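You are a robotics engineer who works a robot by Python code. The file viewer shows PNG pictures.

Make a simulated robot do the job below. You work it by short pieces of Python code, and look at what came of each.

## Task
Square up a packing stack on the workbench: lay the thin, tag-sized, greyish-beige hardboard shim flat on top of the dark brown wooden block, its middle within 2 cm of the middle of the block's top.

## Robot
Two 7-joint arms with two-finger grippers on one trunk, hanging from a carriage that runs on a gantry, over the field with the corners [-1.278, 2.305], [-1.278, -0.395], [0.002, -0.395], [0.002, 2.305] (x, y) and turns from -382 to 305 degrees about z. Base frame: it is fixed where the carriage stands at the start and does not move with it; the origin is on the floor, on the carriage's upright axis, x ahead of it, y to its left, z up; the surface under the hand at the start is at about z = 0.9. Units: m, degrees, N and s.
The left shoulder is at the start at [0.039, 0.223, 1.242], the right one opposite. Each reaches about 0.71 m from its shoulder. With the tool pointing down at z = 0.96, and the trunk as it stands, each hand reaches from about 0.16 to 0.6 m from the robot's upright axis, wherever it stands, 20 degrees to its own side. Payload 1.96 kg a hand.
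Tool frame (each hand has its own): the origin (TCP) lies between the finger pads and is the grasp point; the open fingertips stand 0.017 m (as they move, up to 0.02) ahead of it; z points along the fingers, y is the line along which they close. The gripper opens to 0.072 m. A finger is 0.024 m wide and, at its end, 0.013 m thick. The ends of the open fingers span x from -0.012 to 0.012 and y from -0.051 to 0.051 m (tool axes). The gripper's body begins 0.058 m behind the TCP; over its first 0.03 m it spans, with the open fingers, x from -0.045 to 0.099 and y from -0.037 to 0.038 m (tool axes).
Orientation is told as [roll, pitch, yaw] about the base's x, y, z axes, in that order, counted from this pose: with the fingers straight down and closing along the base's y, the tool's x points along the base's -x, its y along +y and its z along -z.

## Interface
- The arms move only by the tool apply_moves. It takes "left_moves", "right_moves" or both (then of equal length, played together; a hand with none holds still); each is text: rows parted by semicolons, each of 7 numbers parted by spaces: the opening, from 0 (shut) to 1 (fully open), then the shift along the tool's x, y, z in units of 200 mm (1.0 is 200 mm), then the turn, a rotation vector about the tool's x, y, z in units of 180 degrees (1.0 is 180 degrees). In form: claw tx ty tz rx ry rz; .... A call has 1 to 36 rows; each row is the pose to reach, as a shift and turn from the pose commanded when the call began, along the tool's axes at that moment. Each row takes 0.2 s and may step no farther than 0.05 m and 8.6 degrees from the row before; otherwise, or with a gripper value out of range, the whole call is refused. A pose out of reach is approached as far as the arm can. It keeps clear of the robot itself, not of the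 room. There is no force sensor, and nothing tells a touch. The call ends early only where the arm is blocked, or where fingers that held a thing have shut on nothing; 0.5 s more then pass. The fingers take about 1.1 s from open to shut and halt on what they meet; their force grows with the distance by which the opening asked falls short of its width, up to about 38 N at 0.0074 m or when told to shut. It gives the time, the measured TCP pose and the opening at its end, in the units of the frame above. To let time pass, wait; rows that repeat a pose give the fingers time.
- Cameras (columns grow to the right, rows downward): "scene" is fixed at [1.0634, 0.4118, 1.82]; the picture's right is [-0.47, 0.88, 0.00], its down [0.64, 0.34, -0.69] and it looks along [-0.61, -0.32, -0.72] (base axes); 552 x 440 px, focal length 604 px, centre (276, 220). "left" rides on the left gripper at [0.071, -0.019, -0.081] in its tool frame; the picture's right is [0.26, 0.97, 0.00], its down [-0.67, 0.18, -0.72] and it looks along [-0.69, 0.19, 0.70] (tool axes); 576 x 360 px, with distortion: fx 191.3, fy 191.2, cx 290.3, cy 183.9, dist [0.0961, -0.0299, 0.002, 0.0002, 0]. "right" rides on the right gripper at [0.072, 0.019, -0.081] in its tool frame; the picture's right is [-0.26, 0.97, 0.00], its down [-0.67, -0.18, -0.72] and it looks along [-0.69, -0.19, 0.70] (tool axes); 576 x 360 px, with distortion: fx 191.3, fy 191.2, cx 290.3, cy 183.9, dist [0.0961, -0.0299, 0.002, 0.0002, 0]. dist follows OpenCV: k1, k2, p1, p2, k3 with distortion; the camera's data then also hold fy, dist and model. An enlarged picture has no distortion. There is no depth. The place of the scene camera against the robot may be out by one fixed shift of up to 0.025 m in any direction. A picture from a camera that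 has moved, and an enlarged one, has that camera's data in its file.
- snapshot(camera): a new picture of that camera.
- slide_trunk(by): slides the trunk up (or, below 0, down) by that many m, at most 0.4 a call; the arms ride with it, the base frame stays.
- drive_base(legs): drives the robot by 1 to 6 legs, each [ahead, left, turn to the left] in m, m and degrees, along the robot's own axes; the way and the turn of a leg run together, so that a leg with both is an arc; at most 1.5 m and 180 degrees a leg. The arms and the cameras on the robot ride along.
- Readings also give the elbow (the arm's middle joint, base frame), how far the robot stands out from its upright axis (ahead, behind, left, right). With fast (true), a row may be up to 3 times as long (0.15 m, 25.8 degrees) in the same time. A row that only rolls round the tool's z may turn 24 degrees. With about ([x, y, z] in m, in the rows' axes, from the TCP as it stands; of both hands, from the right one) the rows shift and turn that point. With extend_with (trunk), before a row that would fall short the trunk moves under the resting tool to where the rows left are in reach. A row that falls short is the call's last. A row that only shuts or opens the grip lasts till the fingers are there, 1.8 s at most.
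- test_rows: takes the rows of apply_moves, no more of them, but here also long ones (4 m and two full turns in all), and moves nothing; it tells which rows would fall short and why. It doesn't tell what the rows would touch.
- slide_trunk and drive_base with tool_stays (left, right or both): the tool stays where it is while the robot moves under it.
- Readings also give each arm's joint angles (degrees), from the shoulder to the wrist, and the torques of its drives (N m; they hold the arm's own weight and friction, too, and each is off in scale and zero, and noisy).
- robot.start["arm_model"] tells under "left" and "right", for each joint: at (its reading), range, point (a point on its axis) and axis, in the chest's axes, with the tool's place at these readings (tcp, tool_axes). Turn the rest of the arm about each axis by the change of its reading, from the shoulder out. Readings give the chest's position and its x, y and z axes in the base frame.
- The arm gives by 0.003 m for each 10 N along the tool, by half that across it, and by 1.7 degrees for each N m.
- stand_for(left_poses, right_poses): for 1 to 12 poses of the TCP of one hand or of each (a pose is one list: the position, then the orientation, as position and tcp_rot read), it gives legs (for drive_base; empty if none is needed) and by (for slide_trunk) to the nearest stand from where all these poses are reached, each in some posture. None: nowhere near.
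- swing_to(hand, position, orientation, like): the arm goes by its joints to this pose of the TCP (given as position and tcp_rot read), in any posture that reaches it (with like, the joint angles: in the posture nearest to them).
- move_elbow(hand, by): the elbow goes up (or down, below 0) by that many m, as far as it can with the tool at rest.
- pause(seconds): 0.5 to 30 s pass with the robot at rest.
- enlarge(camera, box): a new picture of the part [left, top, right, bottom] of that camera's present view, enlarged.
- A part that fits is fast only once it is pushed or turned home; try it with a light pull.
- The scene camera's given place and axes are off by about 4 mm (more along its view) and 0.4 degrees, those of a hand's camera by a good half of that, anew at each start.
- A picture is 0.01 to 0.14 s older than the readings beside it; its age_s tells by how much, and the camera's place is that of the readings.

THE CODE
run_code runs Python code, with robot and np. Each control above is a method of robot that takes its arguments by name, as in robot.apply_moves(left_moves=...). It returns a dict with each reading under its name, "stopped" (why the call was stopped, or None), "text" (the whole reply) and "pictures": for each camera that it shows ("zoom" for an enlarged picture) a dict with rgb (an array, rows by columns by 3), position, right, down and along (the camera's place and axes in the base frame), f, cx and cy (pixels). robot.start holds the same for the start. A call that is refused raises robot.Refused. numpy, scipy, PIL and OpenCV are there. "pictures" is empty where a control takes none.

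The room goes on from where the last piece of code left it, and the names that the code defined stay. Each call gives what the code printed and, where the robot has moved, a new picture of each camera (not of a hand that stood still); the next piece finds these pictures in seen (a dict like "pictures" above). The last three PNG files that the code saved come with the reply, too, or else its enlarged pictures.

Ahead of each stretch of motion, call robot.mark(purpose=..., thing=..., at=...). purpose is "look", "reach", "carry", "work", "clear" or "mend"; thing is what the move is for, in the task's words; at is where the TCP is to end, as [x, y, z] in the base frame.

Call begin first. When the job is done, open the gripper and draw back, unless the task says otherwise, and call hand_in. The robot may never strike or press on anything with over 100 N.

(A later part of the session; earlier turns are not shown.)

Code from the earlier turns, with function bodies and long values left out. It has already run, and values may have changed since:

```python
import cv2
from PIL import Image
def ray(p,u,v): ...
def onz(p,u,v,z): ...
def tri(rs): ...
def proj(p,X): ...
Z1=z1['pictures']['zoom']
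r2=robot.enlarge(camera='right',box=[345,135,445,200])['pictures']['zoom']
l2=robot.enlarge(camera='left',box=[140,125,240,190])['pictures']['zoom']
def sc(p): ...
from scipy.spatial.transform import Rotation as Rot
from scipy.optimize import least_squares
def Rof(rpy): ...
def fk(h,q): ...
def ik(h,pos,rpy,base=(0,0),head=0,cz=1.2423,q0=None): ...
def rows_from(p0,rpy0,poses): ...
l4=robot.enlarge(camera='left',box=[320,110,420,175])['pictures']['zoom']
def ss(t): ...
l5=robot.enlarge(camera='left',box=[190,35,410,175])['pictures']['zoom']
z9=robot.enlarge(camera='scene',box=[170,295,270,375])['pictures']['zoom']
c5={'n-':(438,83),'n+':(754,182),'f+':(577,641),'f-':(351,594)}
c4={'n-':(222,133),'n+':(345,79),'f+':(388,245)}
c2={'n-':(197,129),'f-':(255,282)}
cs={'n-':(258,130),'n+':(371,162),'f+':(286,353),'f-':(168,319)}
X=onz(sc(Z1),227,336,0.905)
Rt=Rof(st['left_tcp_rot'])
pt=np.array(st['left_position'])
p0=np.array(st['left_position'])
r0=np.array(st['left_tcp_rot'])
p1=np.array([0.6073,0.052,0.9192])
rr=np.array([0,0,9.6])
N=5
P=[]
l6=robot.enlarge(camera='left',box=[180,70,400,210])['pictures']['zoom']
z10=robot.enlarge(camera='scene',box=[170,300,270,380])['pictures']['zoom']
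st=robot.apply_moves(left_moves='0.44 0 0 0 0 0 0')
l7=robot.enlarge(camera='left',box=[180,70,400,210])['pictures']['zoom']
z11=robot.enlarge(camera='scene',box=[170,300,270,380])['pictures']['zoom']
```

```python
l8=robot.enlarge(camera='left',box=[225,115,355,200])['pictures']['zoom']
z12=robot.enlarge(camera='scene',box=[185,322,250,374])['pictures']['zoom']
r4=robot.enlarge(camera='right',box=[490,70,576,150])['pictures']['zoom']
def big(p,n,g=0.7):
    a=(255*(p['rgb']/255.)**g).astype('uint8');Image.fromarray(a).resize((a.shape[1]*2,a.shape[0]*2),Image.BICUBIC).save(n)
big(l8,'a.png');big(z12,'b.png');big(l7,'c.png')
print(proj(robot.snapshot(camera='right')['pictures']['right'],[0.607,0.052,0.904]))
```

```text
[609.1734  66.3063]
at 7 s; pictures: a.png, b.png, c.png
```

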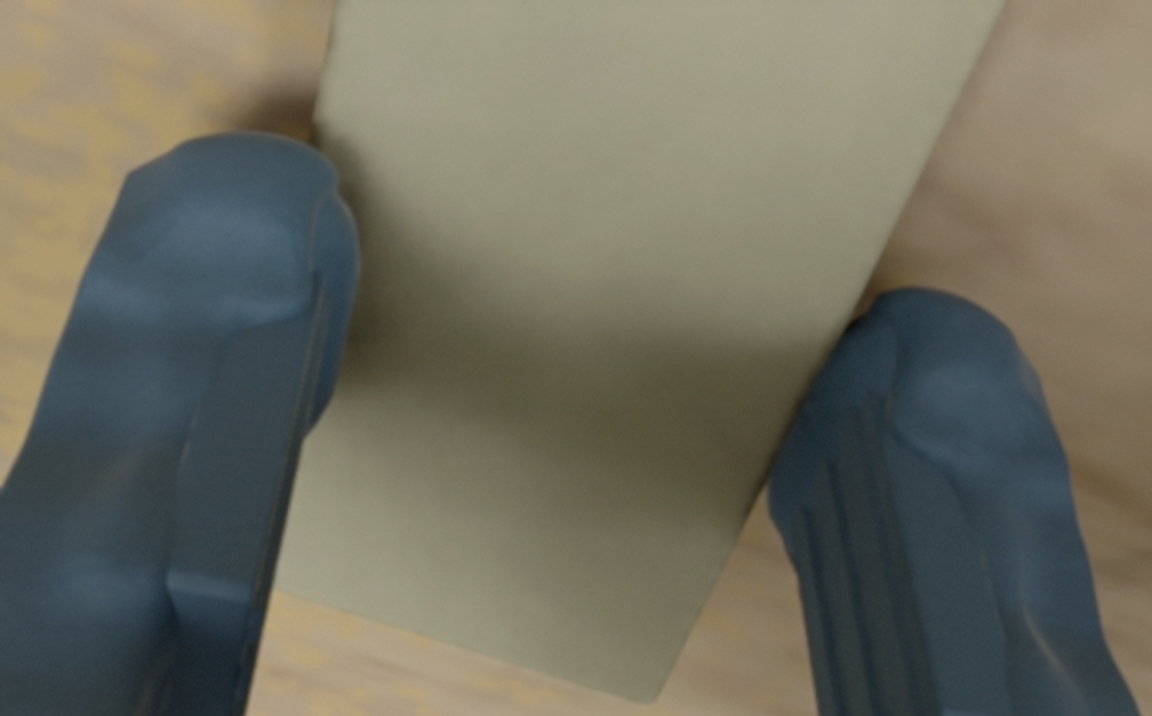

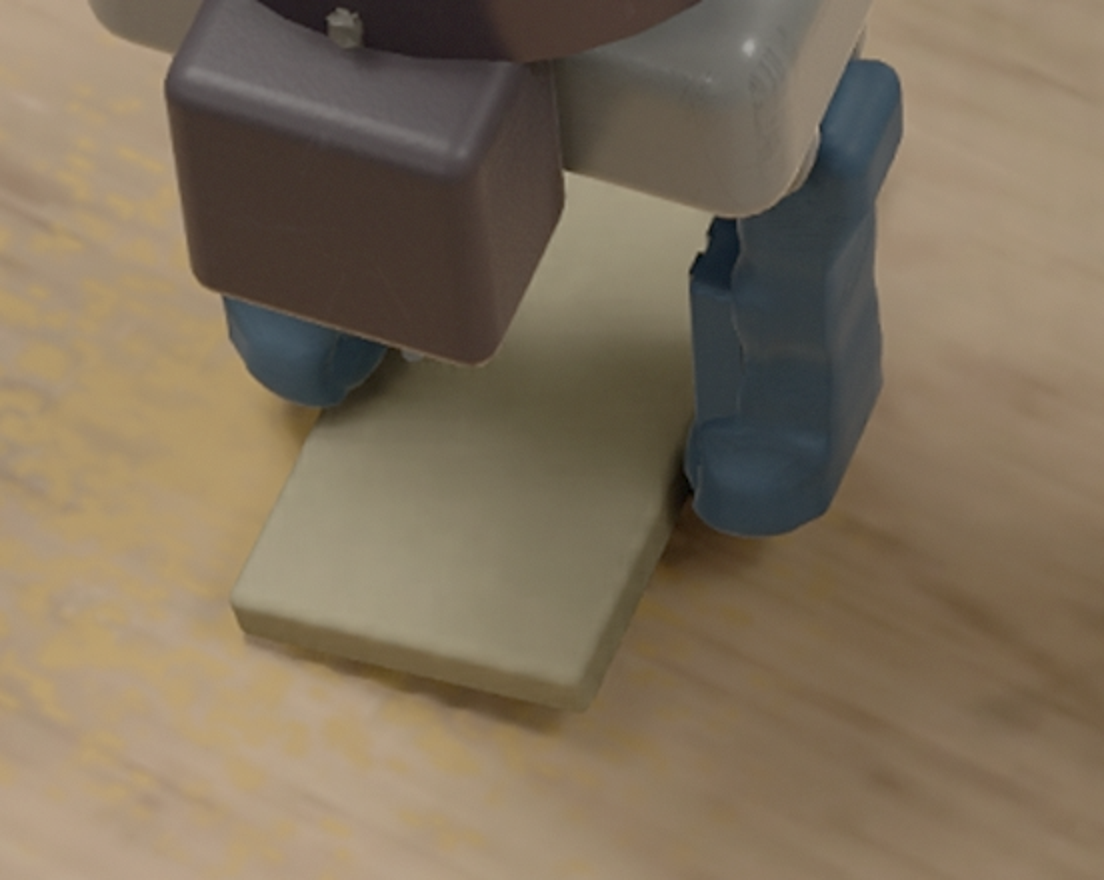

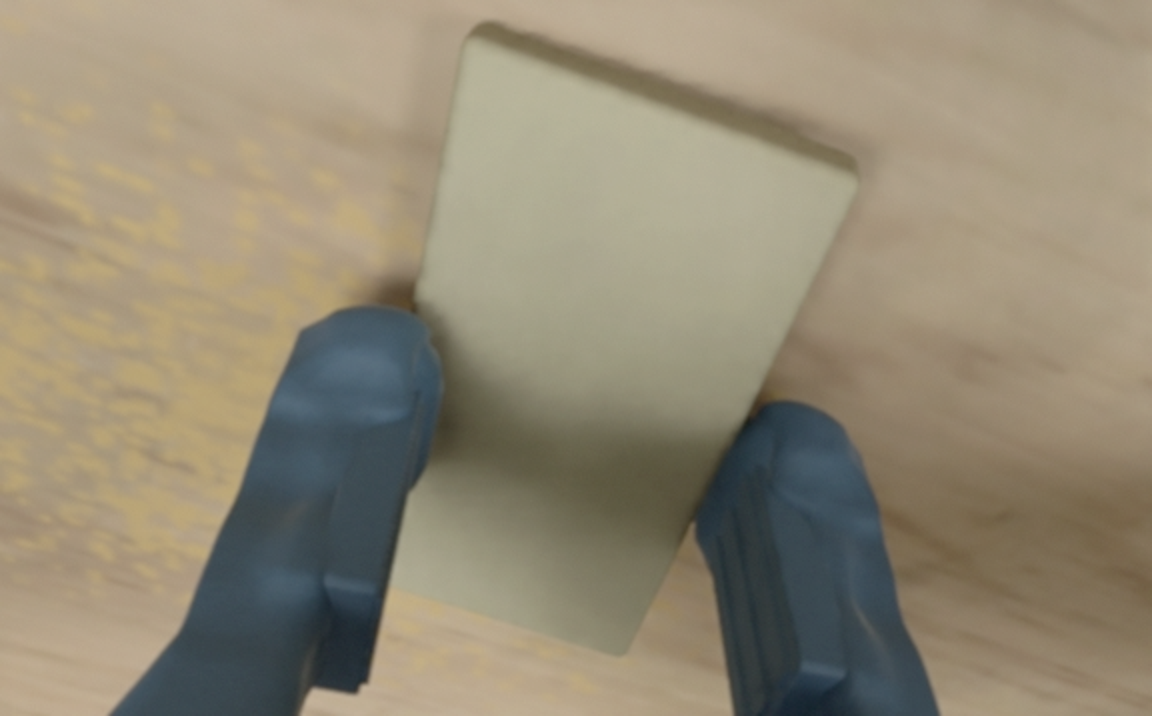

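```python
s=robot.snapshot(camera='left');print(s['text'],[k for k in s]);L3=s['pictures']['left']
for p in (l5,l6,l7,L3): print(p['position'],p['along'],p['right'])
def ortho(p,z,xr=(0.52,0.70),yr=(-0.06,0.16),res=0.0002):
    xs=np.arange(*xr,res);ys=np.arange(*yr,res)
    X,Y=np.meshgrid(xs,ys,indexing='ij');D=np.stack([X,Y,np.full_like(X,z)],-1)-p['position']
    x=D@p['right']/(D@p['along']);y=D@p['down']/(D@p['along'])
    if p.get('dist') is not None:
        k1,k2,p1,p2,_=p['dist'];r2_=x*x+y*y;f=1+k1*r2_+k2*r2_**2
        x,y=x*f+2*p1*x*y+p2*(r2_+2*x*x),y*f+p1*(r2_+2*y*y)+2*p2*x*y
    return cv2.remap(p['rgb'],(p['cx']+p['f']*x).astype('f4'),(p['cy']+p['f']*y).astype('f4'),cv2.INTER_CUBIC)
kw=dict(xr=(0.55,0.67),yr=(-0.03,0.12),res=0.00025)
ims=[ortho(p,0.899,**kw) for p in (sc(Z1),l5,l6,l7)]
Image.fromarray(np.vstack([np.hstack(ims[:2]),np.hstack(ims[2:])])).save('o.png')
Image.fromarray(np.hstack([z10['rgb'],z11['rgb']])).save('p.png')
for nm,p,cs_ in (('l6',l6,[(244,37),(446,96),(326,333),(193,310)]),('l7',l7,[(232,18),(430,92),(311,329)])):
  for z in (0.902,0.904,0.906,0.908):
    q=np.array([onz(p,*c,z) for c in cs_]);print(nm,z,q[:,:2].ravel(),[round(float(np.linalg.norm(q[i]-q[i+1])),4) for i in range(len(q)-1)])
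```

```text
taken ['stopped', 'text', 'taken', 'pictures']
[0.5425 0.0228 1.0449] [ 0.6466  0.2992 -0.7017] [-0.4163  0.9092  0.0041]
[0.5397 0.0196 0.9995] [ 0.6541  0.2991 -0.6948] [-0.4177  0.9086 -0.002 ]
[0.5403 0.0219 1.0074] [ 0.6562  0.2923 -0.6956] [-0.4166  0.909  -0.0111]
[0.5403 0.0219 1.0074] [ 0.6562  0.2923 -0.6956] [-0.4166  0.909  -0.0111]
l6 0.902 [0.5739 0.026  0.5675 0.0667 0.6438 0.0798 0.6508 0.0396] [0.0412, 0.0775, 0.0409]
l6 0.904 [0.5732 0.0259 0.5669 0.0658 0.6417 0.0786 0.6485 0.0392] [0.0404, 0.0759, 0.04]
l6 0.906 [0.5725 0.0258 0.5663 0.0648 0.6396 0.0774 0.6462 0.0388] [0.0395, 0.0743, 0.0392]
l6 0.908 [0.5718 0.0256 0.5658 0.0638 0.6374 0.0761 0.6439 0.0383] [0.0387, 0.0727, 0.0383]
l7 0.902 [0.5753 0.0245 0.5713 0.0681 0.6532 0.0804] [0.0437, 0.0829]
l7 0.904 [0.5747 0.0245 0.5707 0.0672 0.6511 0.0793] [0.0429, 0.0813]
l7 0.906 [0.574  0.0244 0.5701 0.0663 0.6489 0.0782] [0.0421, 0.0797]
l7 0.908 [0.5733 0.0244 0.5695 0.0655 0.6468 0.0771] [0.0412, 0.0781]
at 7 s; pictures: o.png, p.png
```

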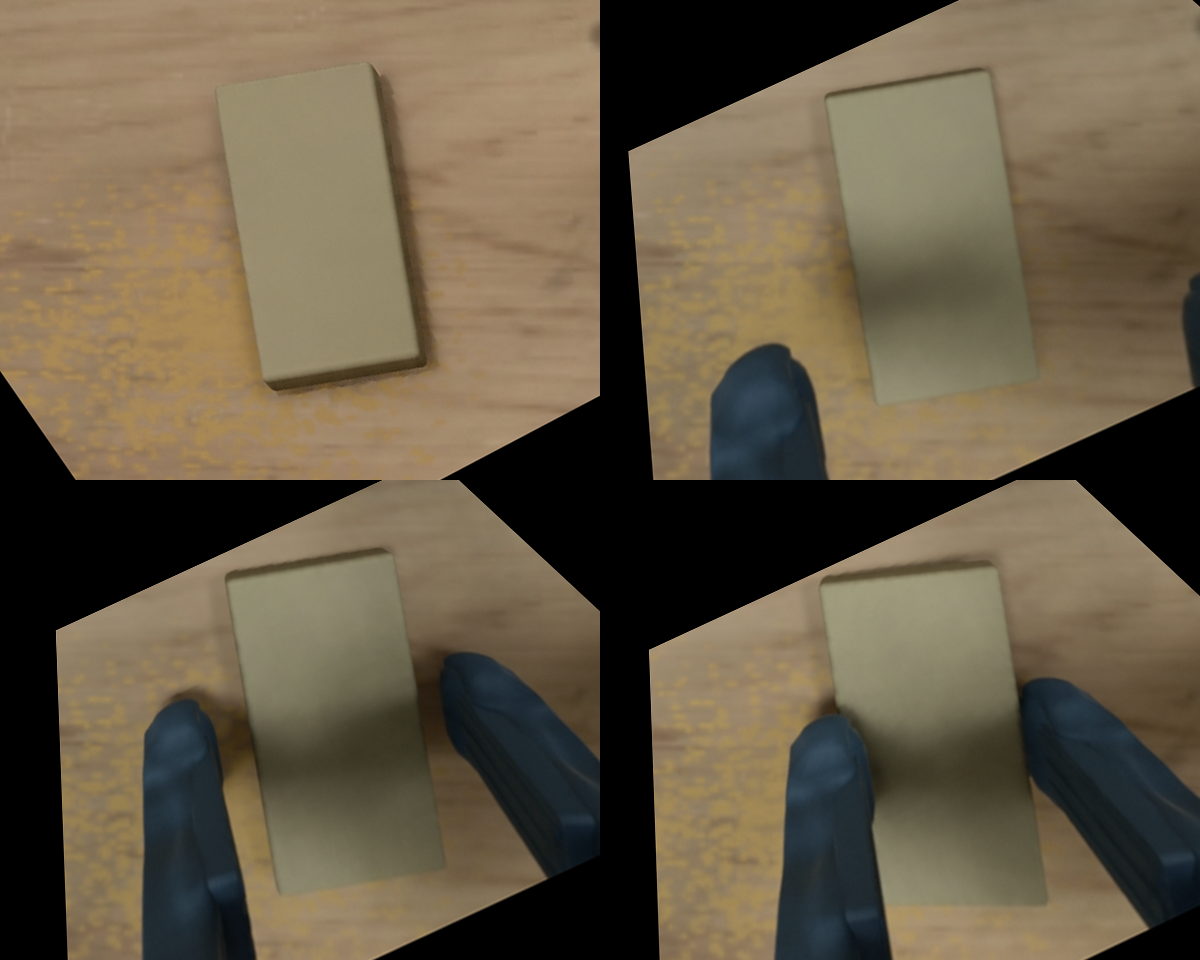

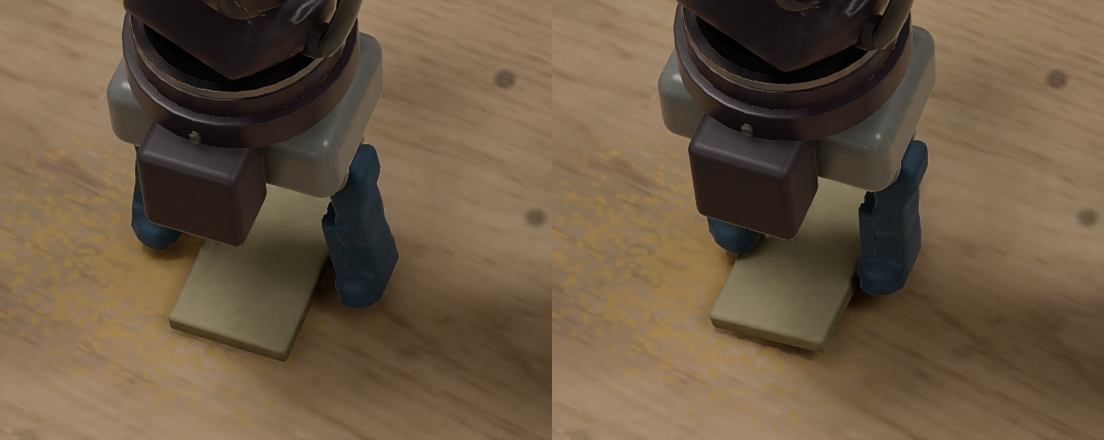

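```python
from scipy.ndimage import gaussian_filter,map_coordinates
def hp(p,s1=1.5,s2=8):
    a=p['rgb'].astype(float);g=np.log(a[...,2]+5)
    return gaussian_filter(g,s1)-gaussian_filter(g,s2)
def samp(p,H,X,dp=np.zeros(6)):
    R=Rot.from_rotvec(dp[3:]).as_matrix();D=(X-(p['position']+dp[:3]))@R
    w=D@p['along'];u=p['cx']+p['f']*(D@p['right'])/w;v=p['cy']+p['f']*(D@p['down'])/w
    return map_coordinates(H,[v,u],order=1,mode='nearest'),u,v
def match(pa,pb,z):
    kw=dict(xr=(0.53,0.72),yr=(-0.04,0.18),res=0.00025)
    A=ortho(pa,z,**kw);B=ortho(pb,z,**kw);out=[]
    def prep(I):
        a=I.astype('f4');g=np.log(a[...,2]+5);ok=(a[...,0]>1.12*a[...,1])&(a[...,0]>60)
        return (gaussian_filter(g,1.5)-gaussian_filter(g,8)).astype('f4'),ok
    a,oa=prep(A);b,ob=prep(B)
    for i in range(60,a.shape[0]-60,25):
        for j in range(60,a.shape[1]-60,25):
            if oa[i-40:i+40,j-40:j+40].all() and ob[i-45:i+45,j-45:j+45].all():
                m=cv2.matchTemplate(b[i-58:i+58,j-58:j+58],a[i-28:i+28,j-28:j+28],cv2.TM_CCOEFF_NORMED)
                k=np.unravel_index(m.argmax(),m.shape)
                if m.max()>0.7: out.append([0.53+i*.00025,-0.04+j*.00025,(k[0]-30)*.00025,(k[1]-30)*.00025])
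    return np.array(out)
for nm,pa,pb in (('5-6',l5,l6),('6-7',l6,l7),('5-7',l5,l7)):
    M=match(pa,pb,0.900)
    Xa=np.c_[M[:,:2],np.full(len(M),0.9)];Xb=Xa+np.c_[M[:,2:],np.zeros(len(M))]
    db=Xb-pb['position'];db/=np.linalg.norm(db,axis=1)[:,None]
    def f(d):
        da=Xa-pb['position']-d[:3];da/=np.linalg.norm(da,axis=1)[:,None]
        return np.r_[(da-Rot.from_rotvec(d[3:]).apply(db)).ravel(),d[3:]*0.3]
    s=least_squares(f,np.zeros(6),loss='soft_l1',f_scale=0.001)
    print(nm,len(M),s.x[:3],np.degrees(s.x[3:]),np.abs(s.fun).mean())
```

```text
Traceback (most recent call last):
  File "code16", line 26, in <module>
    Xa=np.c_[M[:,:2],np.full(len(M),0.9)];Xb=Xa+np.c_[M[:,2:],np.zeros(len(M))]
             ~^^^^^^
IndexError: too many indices for array: array is 1-dimensional, but 2 were indexed
at 7 s; pictures: none, as the robot has not moved
```

```python
def match(pa,pb,z):
    kw=dict(xr=(0.53,0.72),yr=(-0.04,0.18),res=0.00025)
    A=ortho(pa,z,**kw);B=ortho(pb,z,**kw);out=[]
    def prep(I):
        a=gaussian_filter(I.astype('f4'),(1.5,1.5,0));g=np.log(a[...,2]+5);ok=(a[...,0]>1.05*a[...,1])&(a[...,0]>50)
        ok[130:530,245:500]=False
        return (g-gaussian_filter(g,8)).astype('f4'),ok
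    a,oa=prep(A);b,ob=prep(B);best=[]
    for i in range(60,a.shape[0]-60,15):
        for j in range(60,a.shape[1]-60,15):
            if oa[i-30:i+30,j-30:j+30].all() and ob[i-35:i+35,j-35:j+35].all():
                m=cv2.matchTemplate(b[i-54:i+54,j-54:j+54],a[i-24:i+24,j-24:j+24],cv2.TM_CCOEFF_NORMED)
                k=np.unravel_index(m.argmax(),m.shape);best.append(m.max())
                if m.max()>0.65: out.append([0.53+i*.00025,-0.04+j*.00025,(k[0]-30)*.00025,(k[1]-30)*.00025])
    print(len(best),len(out))
    return np.array(out)
def camfix(pa,pb,z=0.9):
    M=match(pa,pb,z)
    if len(M)<6: return
    Xa=np.c_[M[:,:2],np.full(len(M),z)];Xb=Xa+np.c_[M[:,2:],np.zeros(len(M))]
    db=Xb-pb['position'];db/=np.linalg.norm(db,axis=1)[:,None]
    def f(d):
        da=Xa-pb['position']-d[:3];da/=np.linalg.norm(da,axis=1)[:,None]
        return np.r_[(da-Rot.from_rotvec(d[3:]).apply(db)).ravel(),d[3:]*0.1]
    s=least_squares(f,np.zeros(6),loss='cauchy',f_scale=0.002)
    print(s.x[:3],np.degrees(s.x[3:]),np.median(np.abs(s.fun)))
for pa,pb in ((l5,l6),(l6,l7),(l5,l7)): camfix(pa,pb)
```

```text
21 21
[ 0.0003 -0.0003  0.0002] [0.1139 0.0894 0.065 ] 0.0002112726121991039
65 65
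[ 0.0004 -0.0013 -0.0017] [0.0827 0.1048 0.0264] 0.0004051369655143078
86 86
[ 0.0003 -0.0012 -0.0014] [ 0.0747  0.0044 -0.0269] 0.00029231433575932497
at 7 s; pictures: none, as the robot has not moved
```

```python
robot.mark(purpose='mend',thing='hardboard shim',at=[0.608,0.051,0.926])
st=robot.apply_moves(left_moves='0.44 0 0 -0.038 0 0 0; 0.70 0 0 -0.038 0 0 0');print(st['text'])
l9=robot.enlarge(camera='left',box=[180,60,400,200])['pictures']['zoom']
z13=robot.enlarge(camera='scene',box=[170,300,270,380])['pictures']['zoom']
big(l9,'a.png');big(z13,'b.png')
```

```text
time: 8.0
left_position: [0.6058, 0.05, 0.9269]
left_tcp_rot: [-0.2, -0.3, 9.4]
left_opening: 0.0509
left_joint angles: [107.2, 22.3, -1.9, 64.6, 6.0, -41.0, 18.6]
left_joint torques: [20.89, -2.2, -0.08, -5.37, 0.1, -0.14, -0.01]
left_elbow: [0.4116, 0.1032, 1.284]
right_position: [0.2317, -0.2874, 1.1394]
right_tcp_rot: [0.0, 0.0, -34.9]
right_opening: 0.072
right_joint angles: [151.6, 7.5, 39.0, 110.8, 33.4, -45.2, 8.1]
right_joint torques: [7.26, 2.86, 1.75, -3.64, -0.05, 0.08, 0.01]
right_elbow: [0.01, -0.3006, 1.4626]
left joints allow a turn about the tool's z of: [280.0, -230.0]
trunk travel left (down, up): [-0.565, 0.275]
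robot x, y, heading: [-0.0031, 0.002, -35.4]
stands out: [0.515, 0.094, 0.436, 0.304]
chest position: [-0.0008, -0.0001, 1.2427]
chest axes: [[0.8185, -0.5746, 0.0], [0.5746, 0.8185, 0.0], [0.0, 0.0, 1.0]]
at 8 s; pictures: scene, left, a.png, b.png
```

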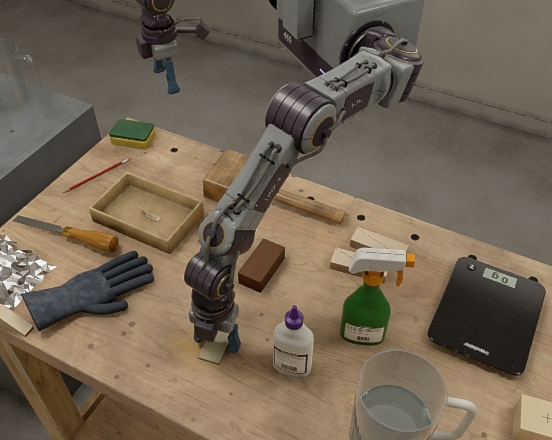

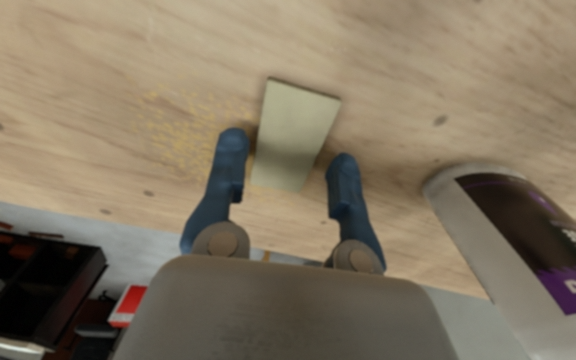

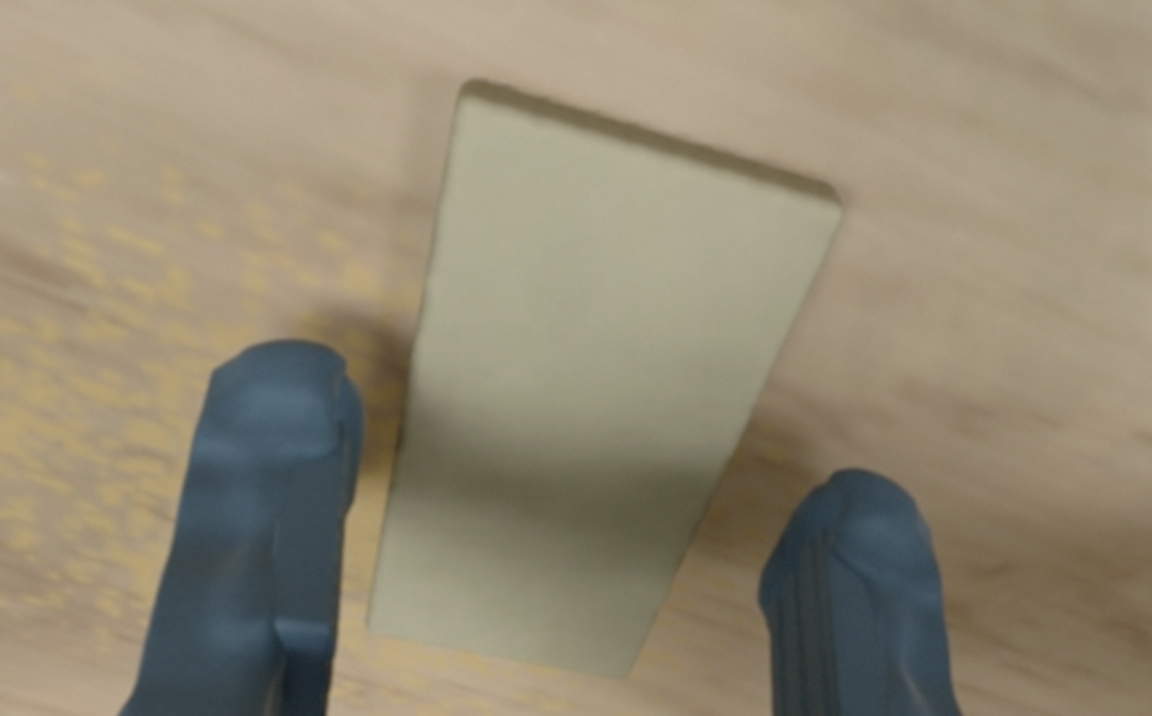

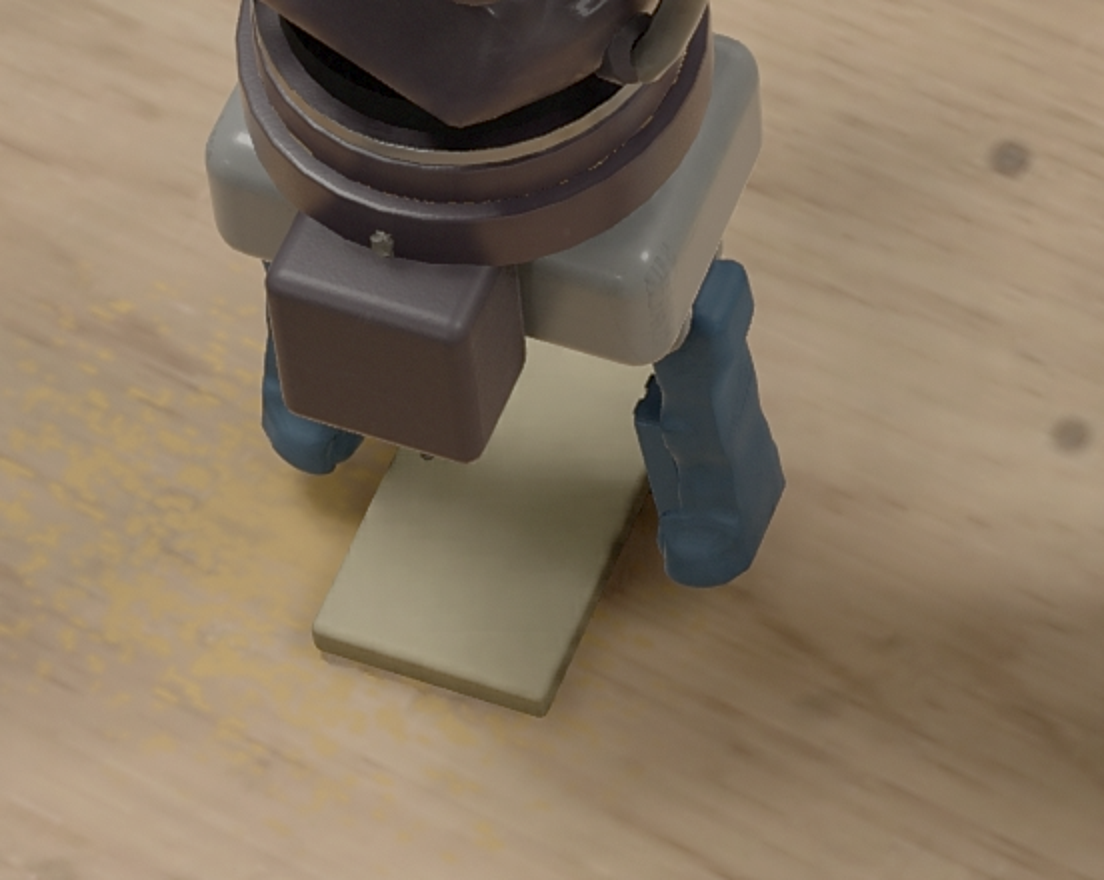

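```python
Rt=Rof(st['left_tcp_rot']);pt=np.array(st['left_position'])
camT={k:(Rt.T@(l9[k]-(pt if k=='position' else 0))) for k in ('position','right','down','along')}
def tc(p):
    q=dict(p);q.update(camT);return q
print(camT)
for nm,p,a,b in (('l9 .0509',l9,(362/2,425/2),(759/2,590/2)),('l6 .0529',l6,(177,188),(384,268)),('l5 .0599',l5,(266/2,550/2),None),('l7 .0335',l7,(441/2,390/2),(697/2,520/2))):
    print(nm,onz(tc(p),*a,0.016),None if b is None else onz(tc(p),*b,0.016))
q=np.array([onz(l9,u/2,v/2,0.906) for u,v in [(458,92),(845,209),(628,680),(367,629)]])
d=q[2]+q[3]-q[0]-q[1];print(q.mean(0),np.degrees(np.arctan2(d[1],d[0])),[round(float(np.linalg.norm(q[i]-q[(i+1)%4])),4) for i in range(4)])
print((q-pt)@Rt,(q.mean(0)-pt)@Rt)
camfix(l6,l9)
ra=robot.enlarge(camera='right',box=[320,115,416,175])['pictures']['zoom']
rb=robot.enlarge(camera='right',box=[180,150,276,210])['pictures']['zoom']
rc=robot.enlarge(camera='scene',box=[130,40,210,104])['pictures']['zoom']
big(ra,'a.png',0.5);big(rb,'b.png',0.5);big(rc,'c.png',0.5)
```

```text
{'position': array([ 0.0705, -0.0192, -0.0824]), 'right': array([ 0.2616,  0.9651, -0.0009]), 'down': array([-0.6762,  0.1827, -0.7137]), 'along': array([-0.6887,  0.1873,  0.7005])}
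l9 .0509 [ 0.0002 -0.0258  0.016 ] [-0.0121  0.0286  0.016 ]
l6 .0529 [-0.0002 -0.0268  0.016 ] [-0.0113  0.0296  0.016 ]
l5 .0599 [-0.0007 -0.0306  0.016 ] None
l7 .0335 [ 0.0005 -0.0167  0.016 ] [-0.0111  0.0194  0.016 ]
[0.6075 0.0488 0.906 ] 9.510497566719675 [0.0403, 0.0755, 0.0403, 0.0754]
[[ 0.0366 -0.0216  0.0208]
 [ 0.0361  0.0187  0.0206]
 [-0.0394  0.0188  0.021 ]
 [-0.0388 -0.0214  0.0212]] [-0.0014 -0.0014  0.0209]
48 48
[-0.0003 -0.0007 -0.0024] [ 0.0325 -0.4702  0.0407] 0.000671435816963939
at 8 s; pictures: a.png, b.png, c.png
```

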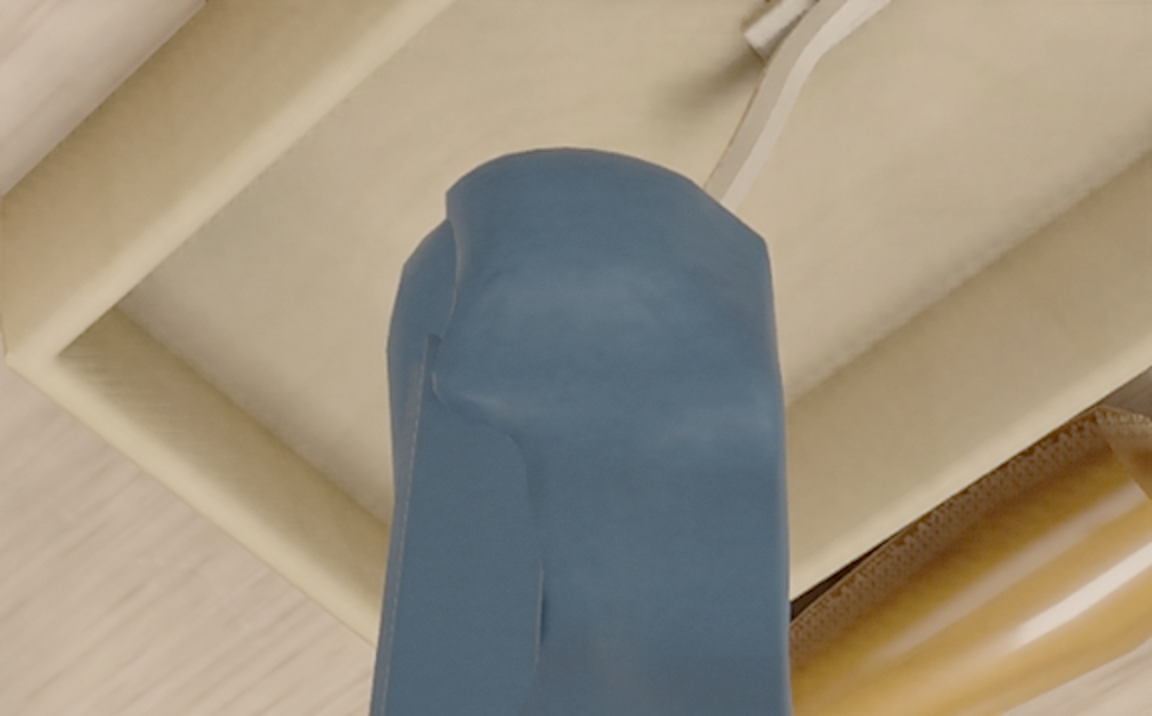

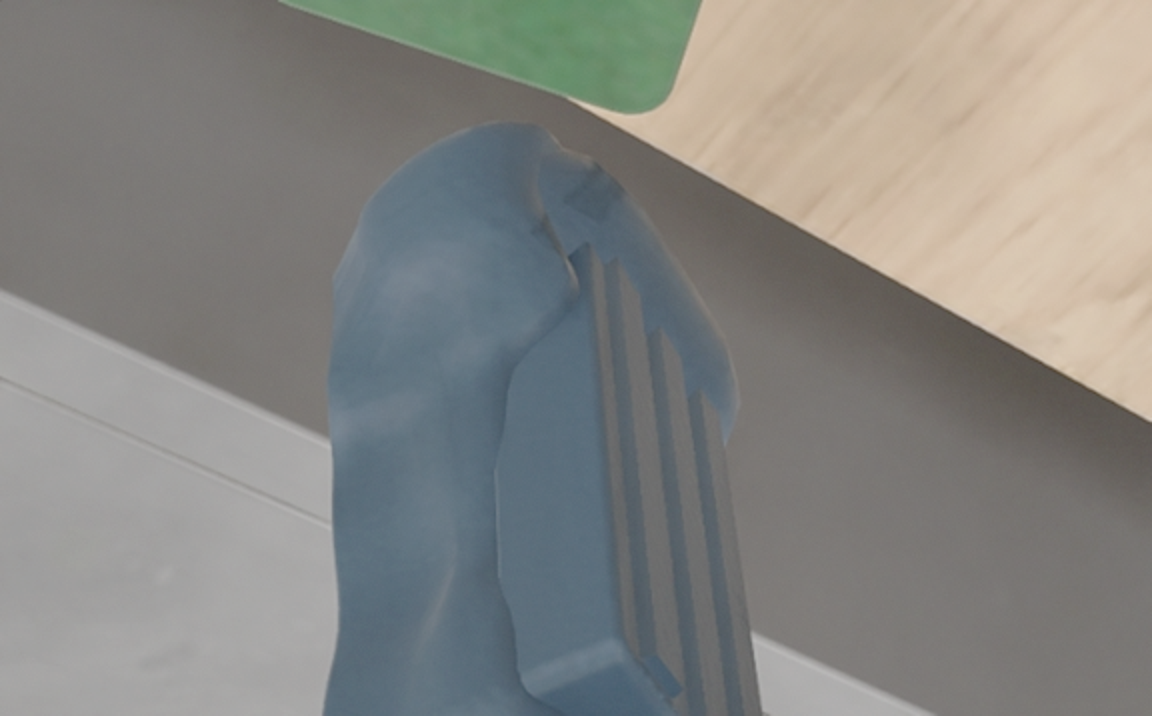

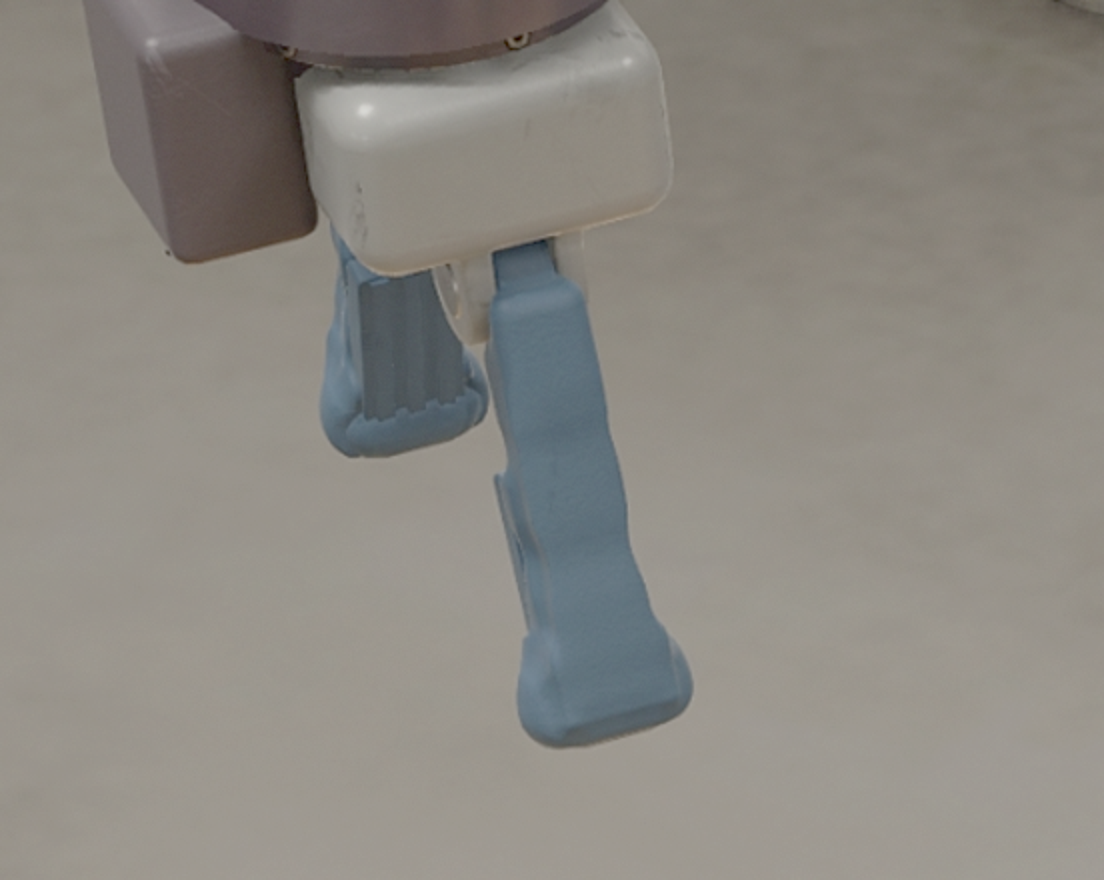

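```python
def row(c,x,y,z,rx=0,ry=0,rz=0): return f'{c:.4f} {x/0.2:.5f} {y/0.2:.5f} {z/0.2:.5f} {rx/180:.5f} {ry/180:.5f} {rz/180:.5f}'
robot.mark(purpose='mend',thing='hardboard shim',at=[0.607,0.0485,0.918])
rows=[row(0.70,-0.0005,-0.002,0.004),row(0.65,-0.0005,-0.002,0.008),row(0.60,-0.0005,-0.002,0.008),row(0.55,-0.0005,-0.002,0.008),row(0.495,-0.0005,-0.002,0.008)]
st=robot.apply_moves(left_moves='; '.join(rows));print(st['text'])
l10=robot.enlarge(camera='left',box=[180,70,400,210])['pictures']['zoom']
z14=robot.enlarge(camera='scene',box=[170,300,270,380])['pictures']['zoom']
big(l10,'a.png');big(z14,'b.png')
camfix(l6,l10);print(l10['position'])
```

```text
time: 11.0
left_position: [0.6075, 0.049, 0.9196]
left_tcp_rot: [-0.1, -0.1, 9.3]
left_opening: 0.0355
left_joint angles: [105.5, 22.2, -1.4, 63.1, 5.8, -41.1, 18.8]
left_joint torques: [19.37, -2.11, -0.08, -5.06, 0.1, 0.14, 0.05]
left_elbow: [0.4124, 0.1059, 1.2804]
right_position: [0.2318, -0.2872, 1.1393]
right_tcp_rot: [0.0, 0.0, -34.9]
right_opening: 0.072
right_joint angles: [151.6, 7.5, 39.0, 110.8, 33.4, -45.2, 8.1]
right_joint torques: [7.35, 2.96, 1.7, -3.72, -0.06, 0.01, 0.07]
right_elbow: [0.01, -0.3006, 1.4626]
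left joints allow a turn about the tool's z of: [290.0, -250.0]
trunk travel left (down, up): [-0.565, 0.275]
robot x, y, heading: [-0.0032, 0.002, -35.4]
stands out: [0.516, 0.094, 0.436, 0.304]
chest position: [-0.0008, 0.0, 1.2425]
chest axes: [[0.8185, -0.5746, 0.0], [0.5746, 0.8185, 0.0002], [-0.0001, -0.0002, 1.0]]
60 60
[ 0.     -0.0007 -0.0016] [-0.0036 -0.0306  0.0775] 0.0003353543871472686
[0.54   0.0186 1.0021]
at 11 s; pictures: scene, left, a.png, b.png
```

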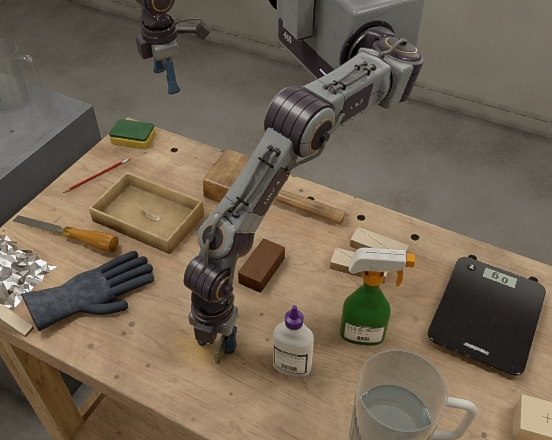

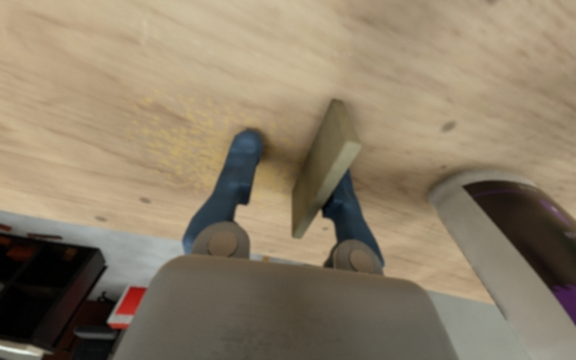

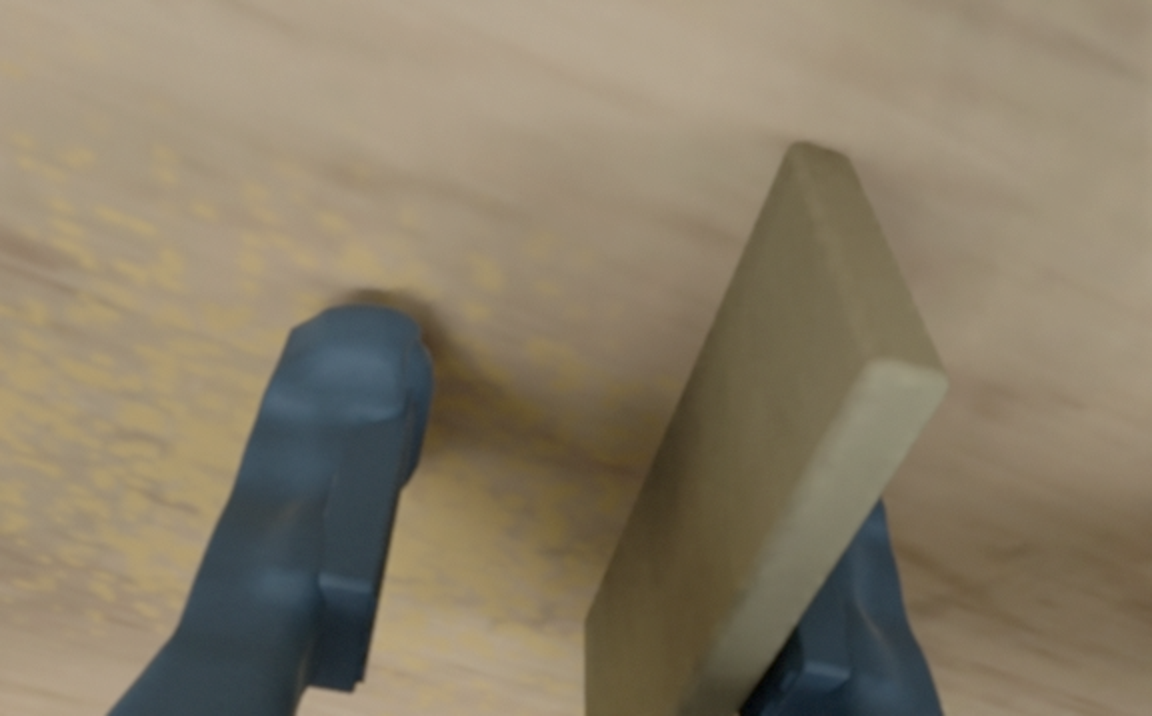

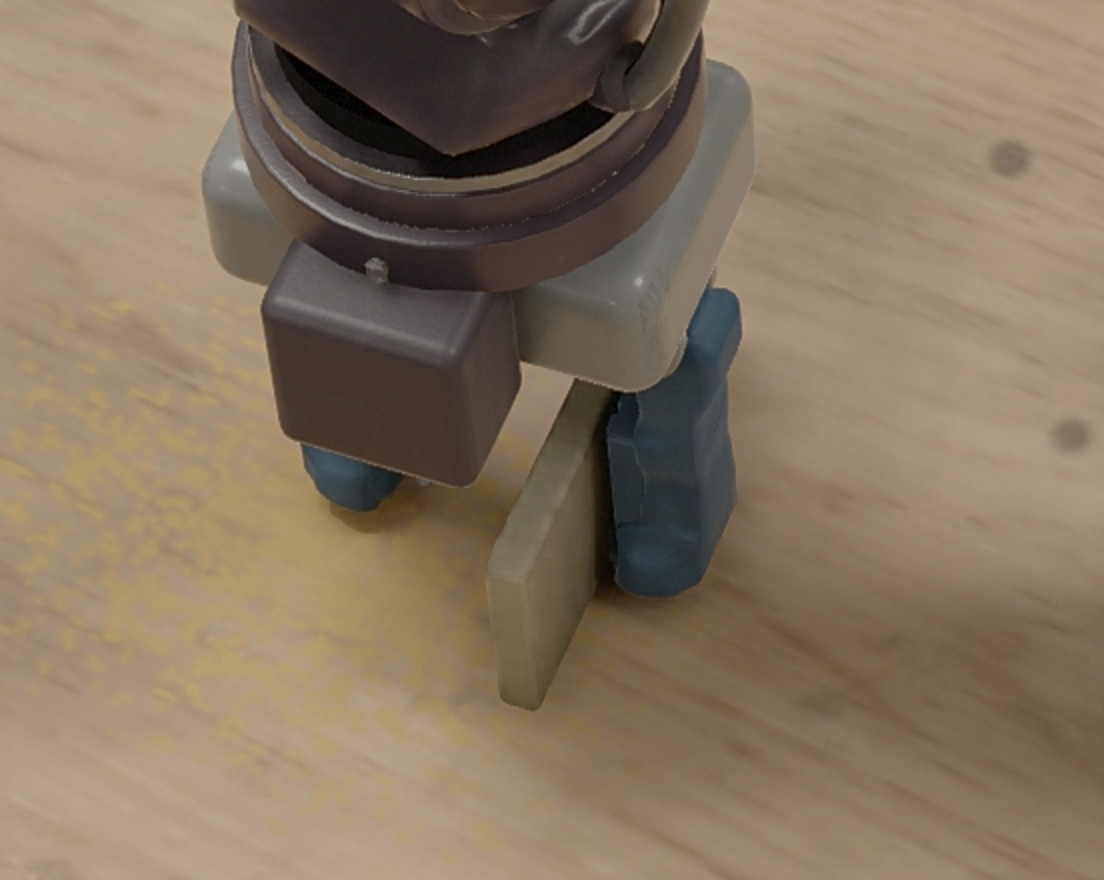

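```python
l11=robot.enlarge(camera='left',box=[170,90,430,252])['pictures']['zoom'];big(l11,'a.png')
camT['position']=np.array([0.071,-0.019,-0.081])
for nm,uv,z in (('near bot -',(788,143),0.019),('near bot +',(848,155),0.019),('far bot -',(584,622),0.019),('near top -',(872,358),-0.0205),('near top +',(950,376),-0.0205)):
    print(nm,onz(tc(l10),uv[0]/2,uv[1]/2,z))
print('finger -',onz(tc(l10),433/2,385/2,0.016))
for nm,uv,z in (('bot-',(499,704),0.9),('bot+',(537,714),0.9),('top-',(486,572),0.9395),('top+',(523,584),0.9395)):
    print(nm,onz(sc(z14),uv[0]/2,uv[1]/2,z))
for roll in (35,40,45):
    print(roll,ik('left',[0.425,0.028,0.972],[roll,0,0],(0,0),-35,q0=st['left_joint angles']),Rof([roll,0,0])[:,2])
```

```text
near bot - [0.0377 0.0117 0.019 ]
near bot + [0.0381 0.0179 0.019 ]
far bot - [-0.0355  0.011   0.019 ]
near top - [ 0.0385  0.0113 -0.0205]
near top + [ 0.0386  0.0174 -0.0205]
finger - [ 0.0024 -0.0176  0.016 ]
bot- [0.6441 0.0654 0.9   ]
bot+ [0.6428 0.0716 0.9   ]
top- [0.6442 0.0665 0.9395]
top+ [0.6433 0.0726 0.9395]
35 (array([122., -11.,   5., 102.,  29., -42.,  31.]), 0.0, array([ 0.319, -0.017,  1.354])) [ 0.      0.5736 -0.8192]
40 (array([119., -15.,   3.,  99.,  31., -47.,  31.]), 0.0, array([ 0.311, -0.031,  1.341])) [ 0.      0.6428 -0.766 ]
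45 (array([116., -19.,   1.,  95.,  33., -52.,  30.]), 0.0, array([ 0.303, -0.044,  1.326])) [ 0.      0.7071 -0.7071]
at 11 s; pictures: a.png
```

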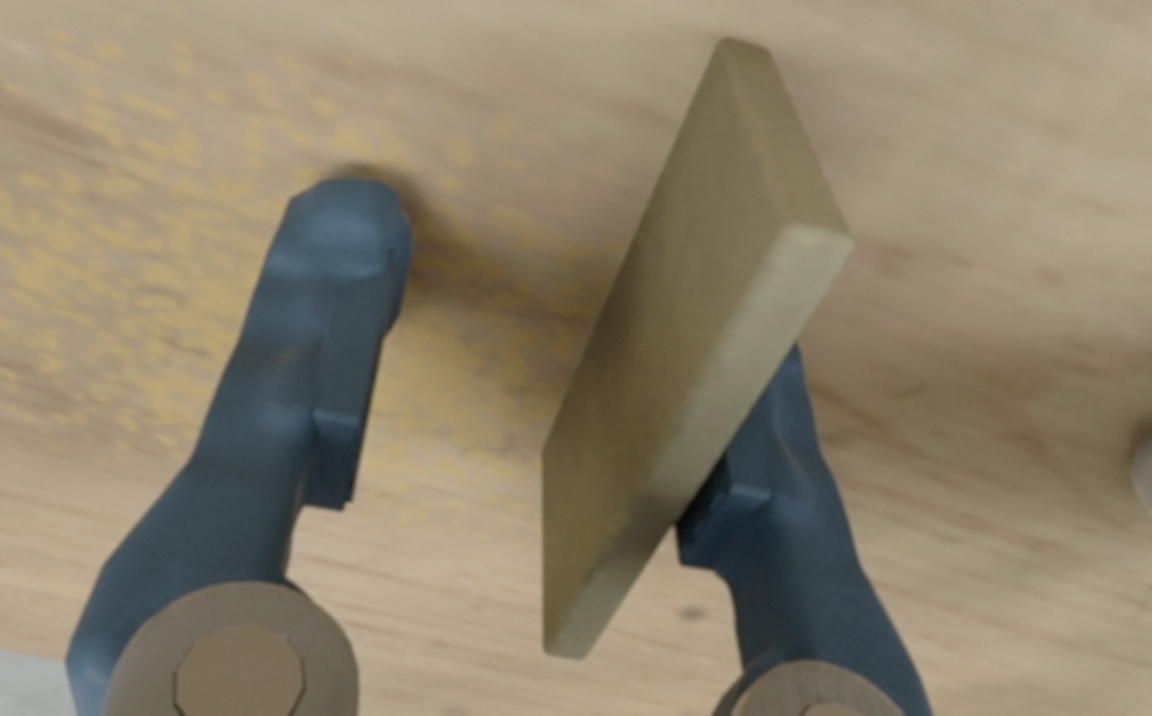

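```python
robot.mark(purpose='mend',thing='hardboard shim',at=[0.605,0.063,0.946])
rows=[row(0.495,0,0.005,-0.004),row(0.495,0.001,0.012,-0.014),row(0.40,0.001,0.014,-0.024),row(0.30,0.001,0.014,-0.028),row(0.20,0.001,0.014,-0.028),row(0.0,0.001,0.014,-0.028)]
st=robot.apply_moves(left_moves='; '.join(rows));print(st['text'])
l12=robot.enlarge(camera='left',box=[180,70,400,210])['pictures']['zoom']
z15=robot.enlarge(camera='scene',box=[170,295,270,375])['pictures']['zoom']
big(l12,'a.png');big(z15,'b.png')
```

```text
time: 13.3
left_position: [0.6031, 0.063, 0.9483]
left_tcp_rot: [-0.2, -0.4, 9.4]
left_opening: 0.0068
left_joint angles: [112.7, 23.4, -4.1, 69.8, 6.4, -40.5, 17.0]
left_joint torques: [20.92, -2.26, -0.18, -4.99, 0.05, -0.08, 0.01]
left_elbow: [0.4078, 0.1091, 1.3052]
right_position: [0.2317, -0.2874, 1.1393]
right_tcp_rot: [0.0, 0.0, -34.9]
right_opening: 0.072
right_joint angles: [151.6, 7.5, 39.0, 110.8, 33.4, -45.2, 8.1]
right_joint torques: [7.42, 2.79, 1.74, -3.63, -0.06, 0.01, 0.04]
right_elbow: [0.01, -0.3006, 1.4626]
left joints allow a turn about the tool's z of: [260.0, -220.0]
trunk travel left (down, up): [-0.565, 0.275]
robot x, y, heading: [-0.0032, 0.002, -35.4]
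stands out: [0.505, 0.094, 0.445, 0.304]
chest position: [-0.0009, -0.0004, 1.2417]
chest axes: [[0.8185, -0.5745, 0.0], [0.5745, 0.8185, 0.0], [0.0, 0.0, 1.0]]
at 13 s; pictures: scene, left, a.png, b.png
```

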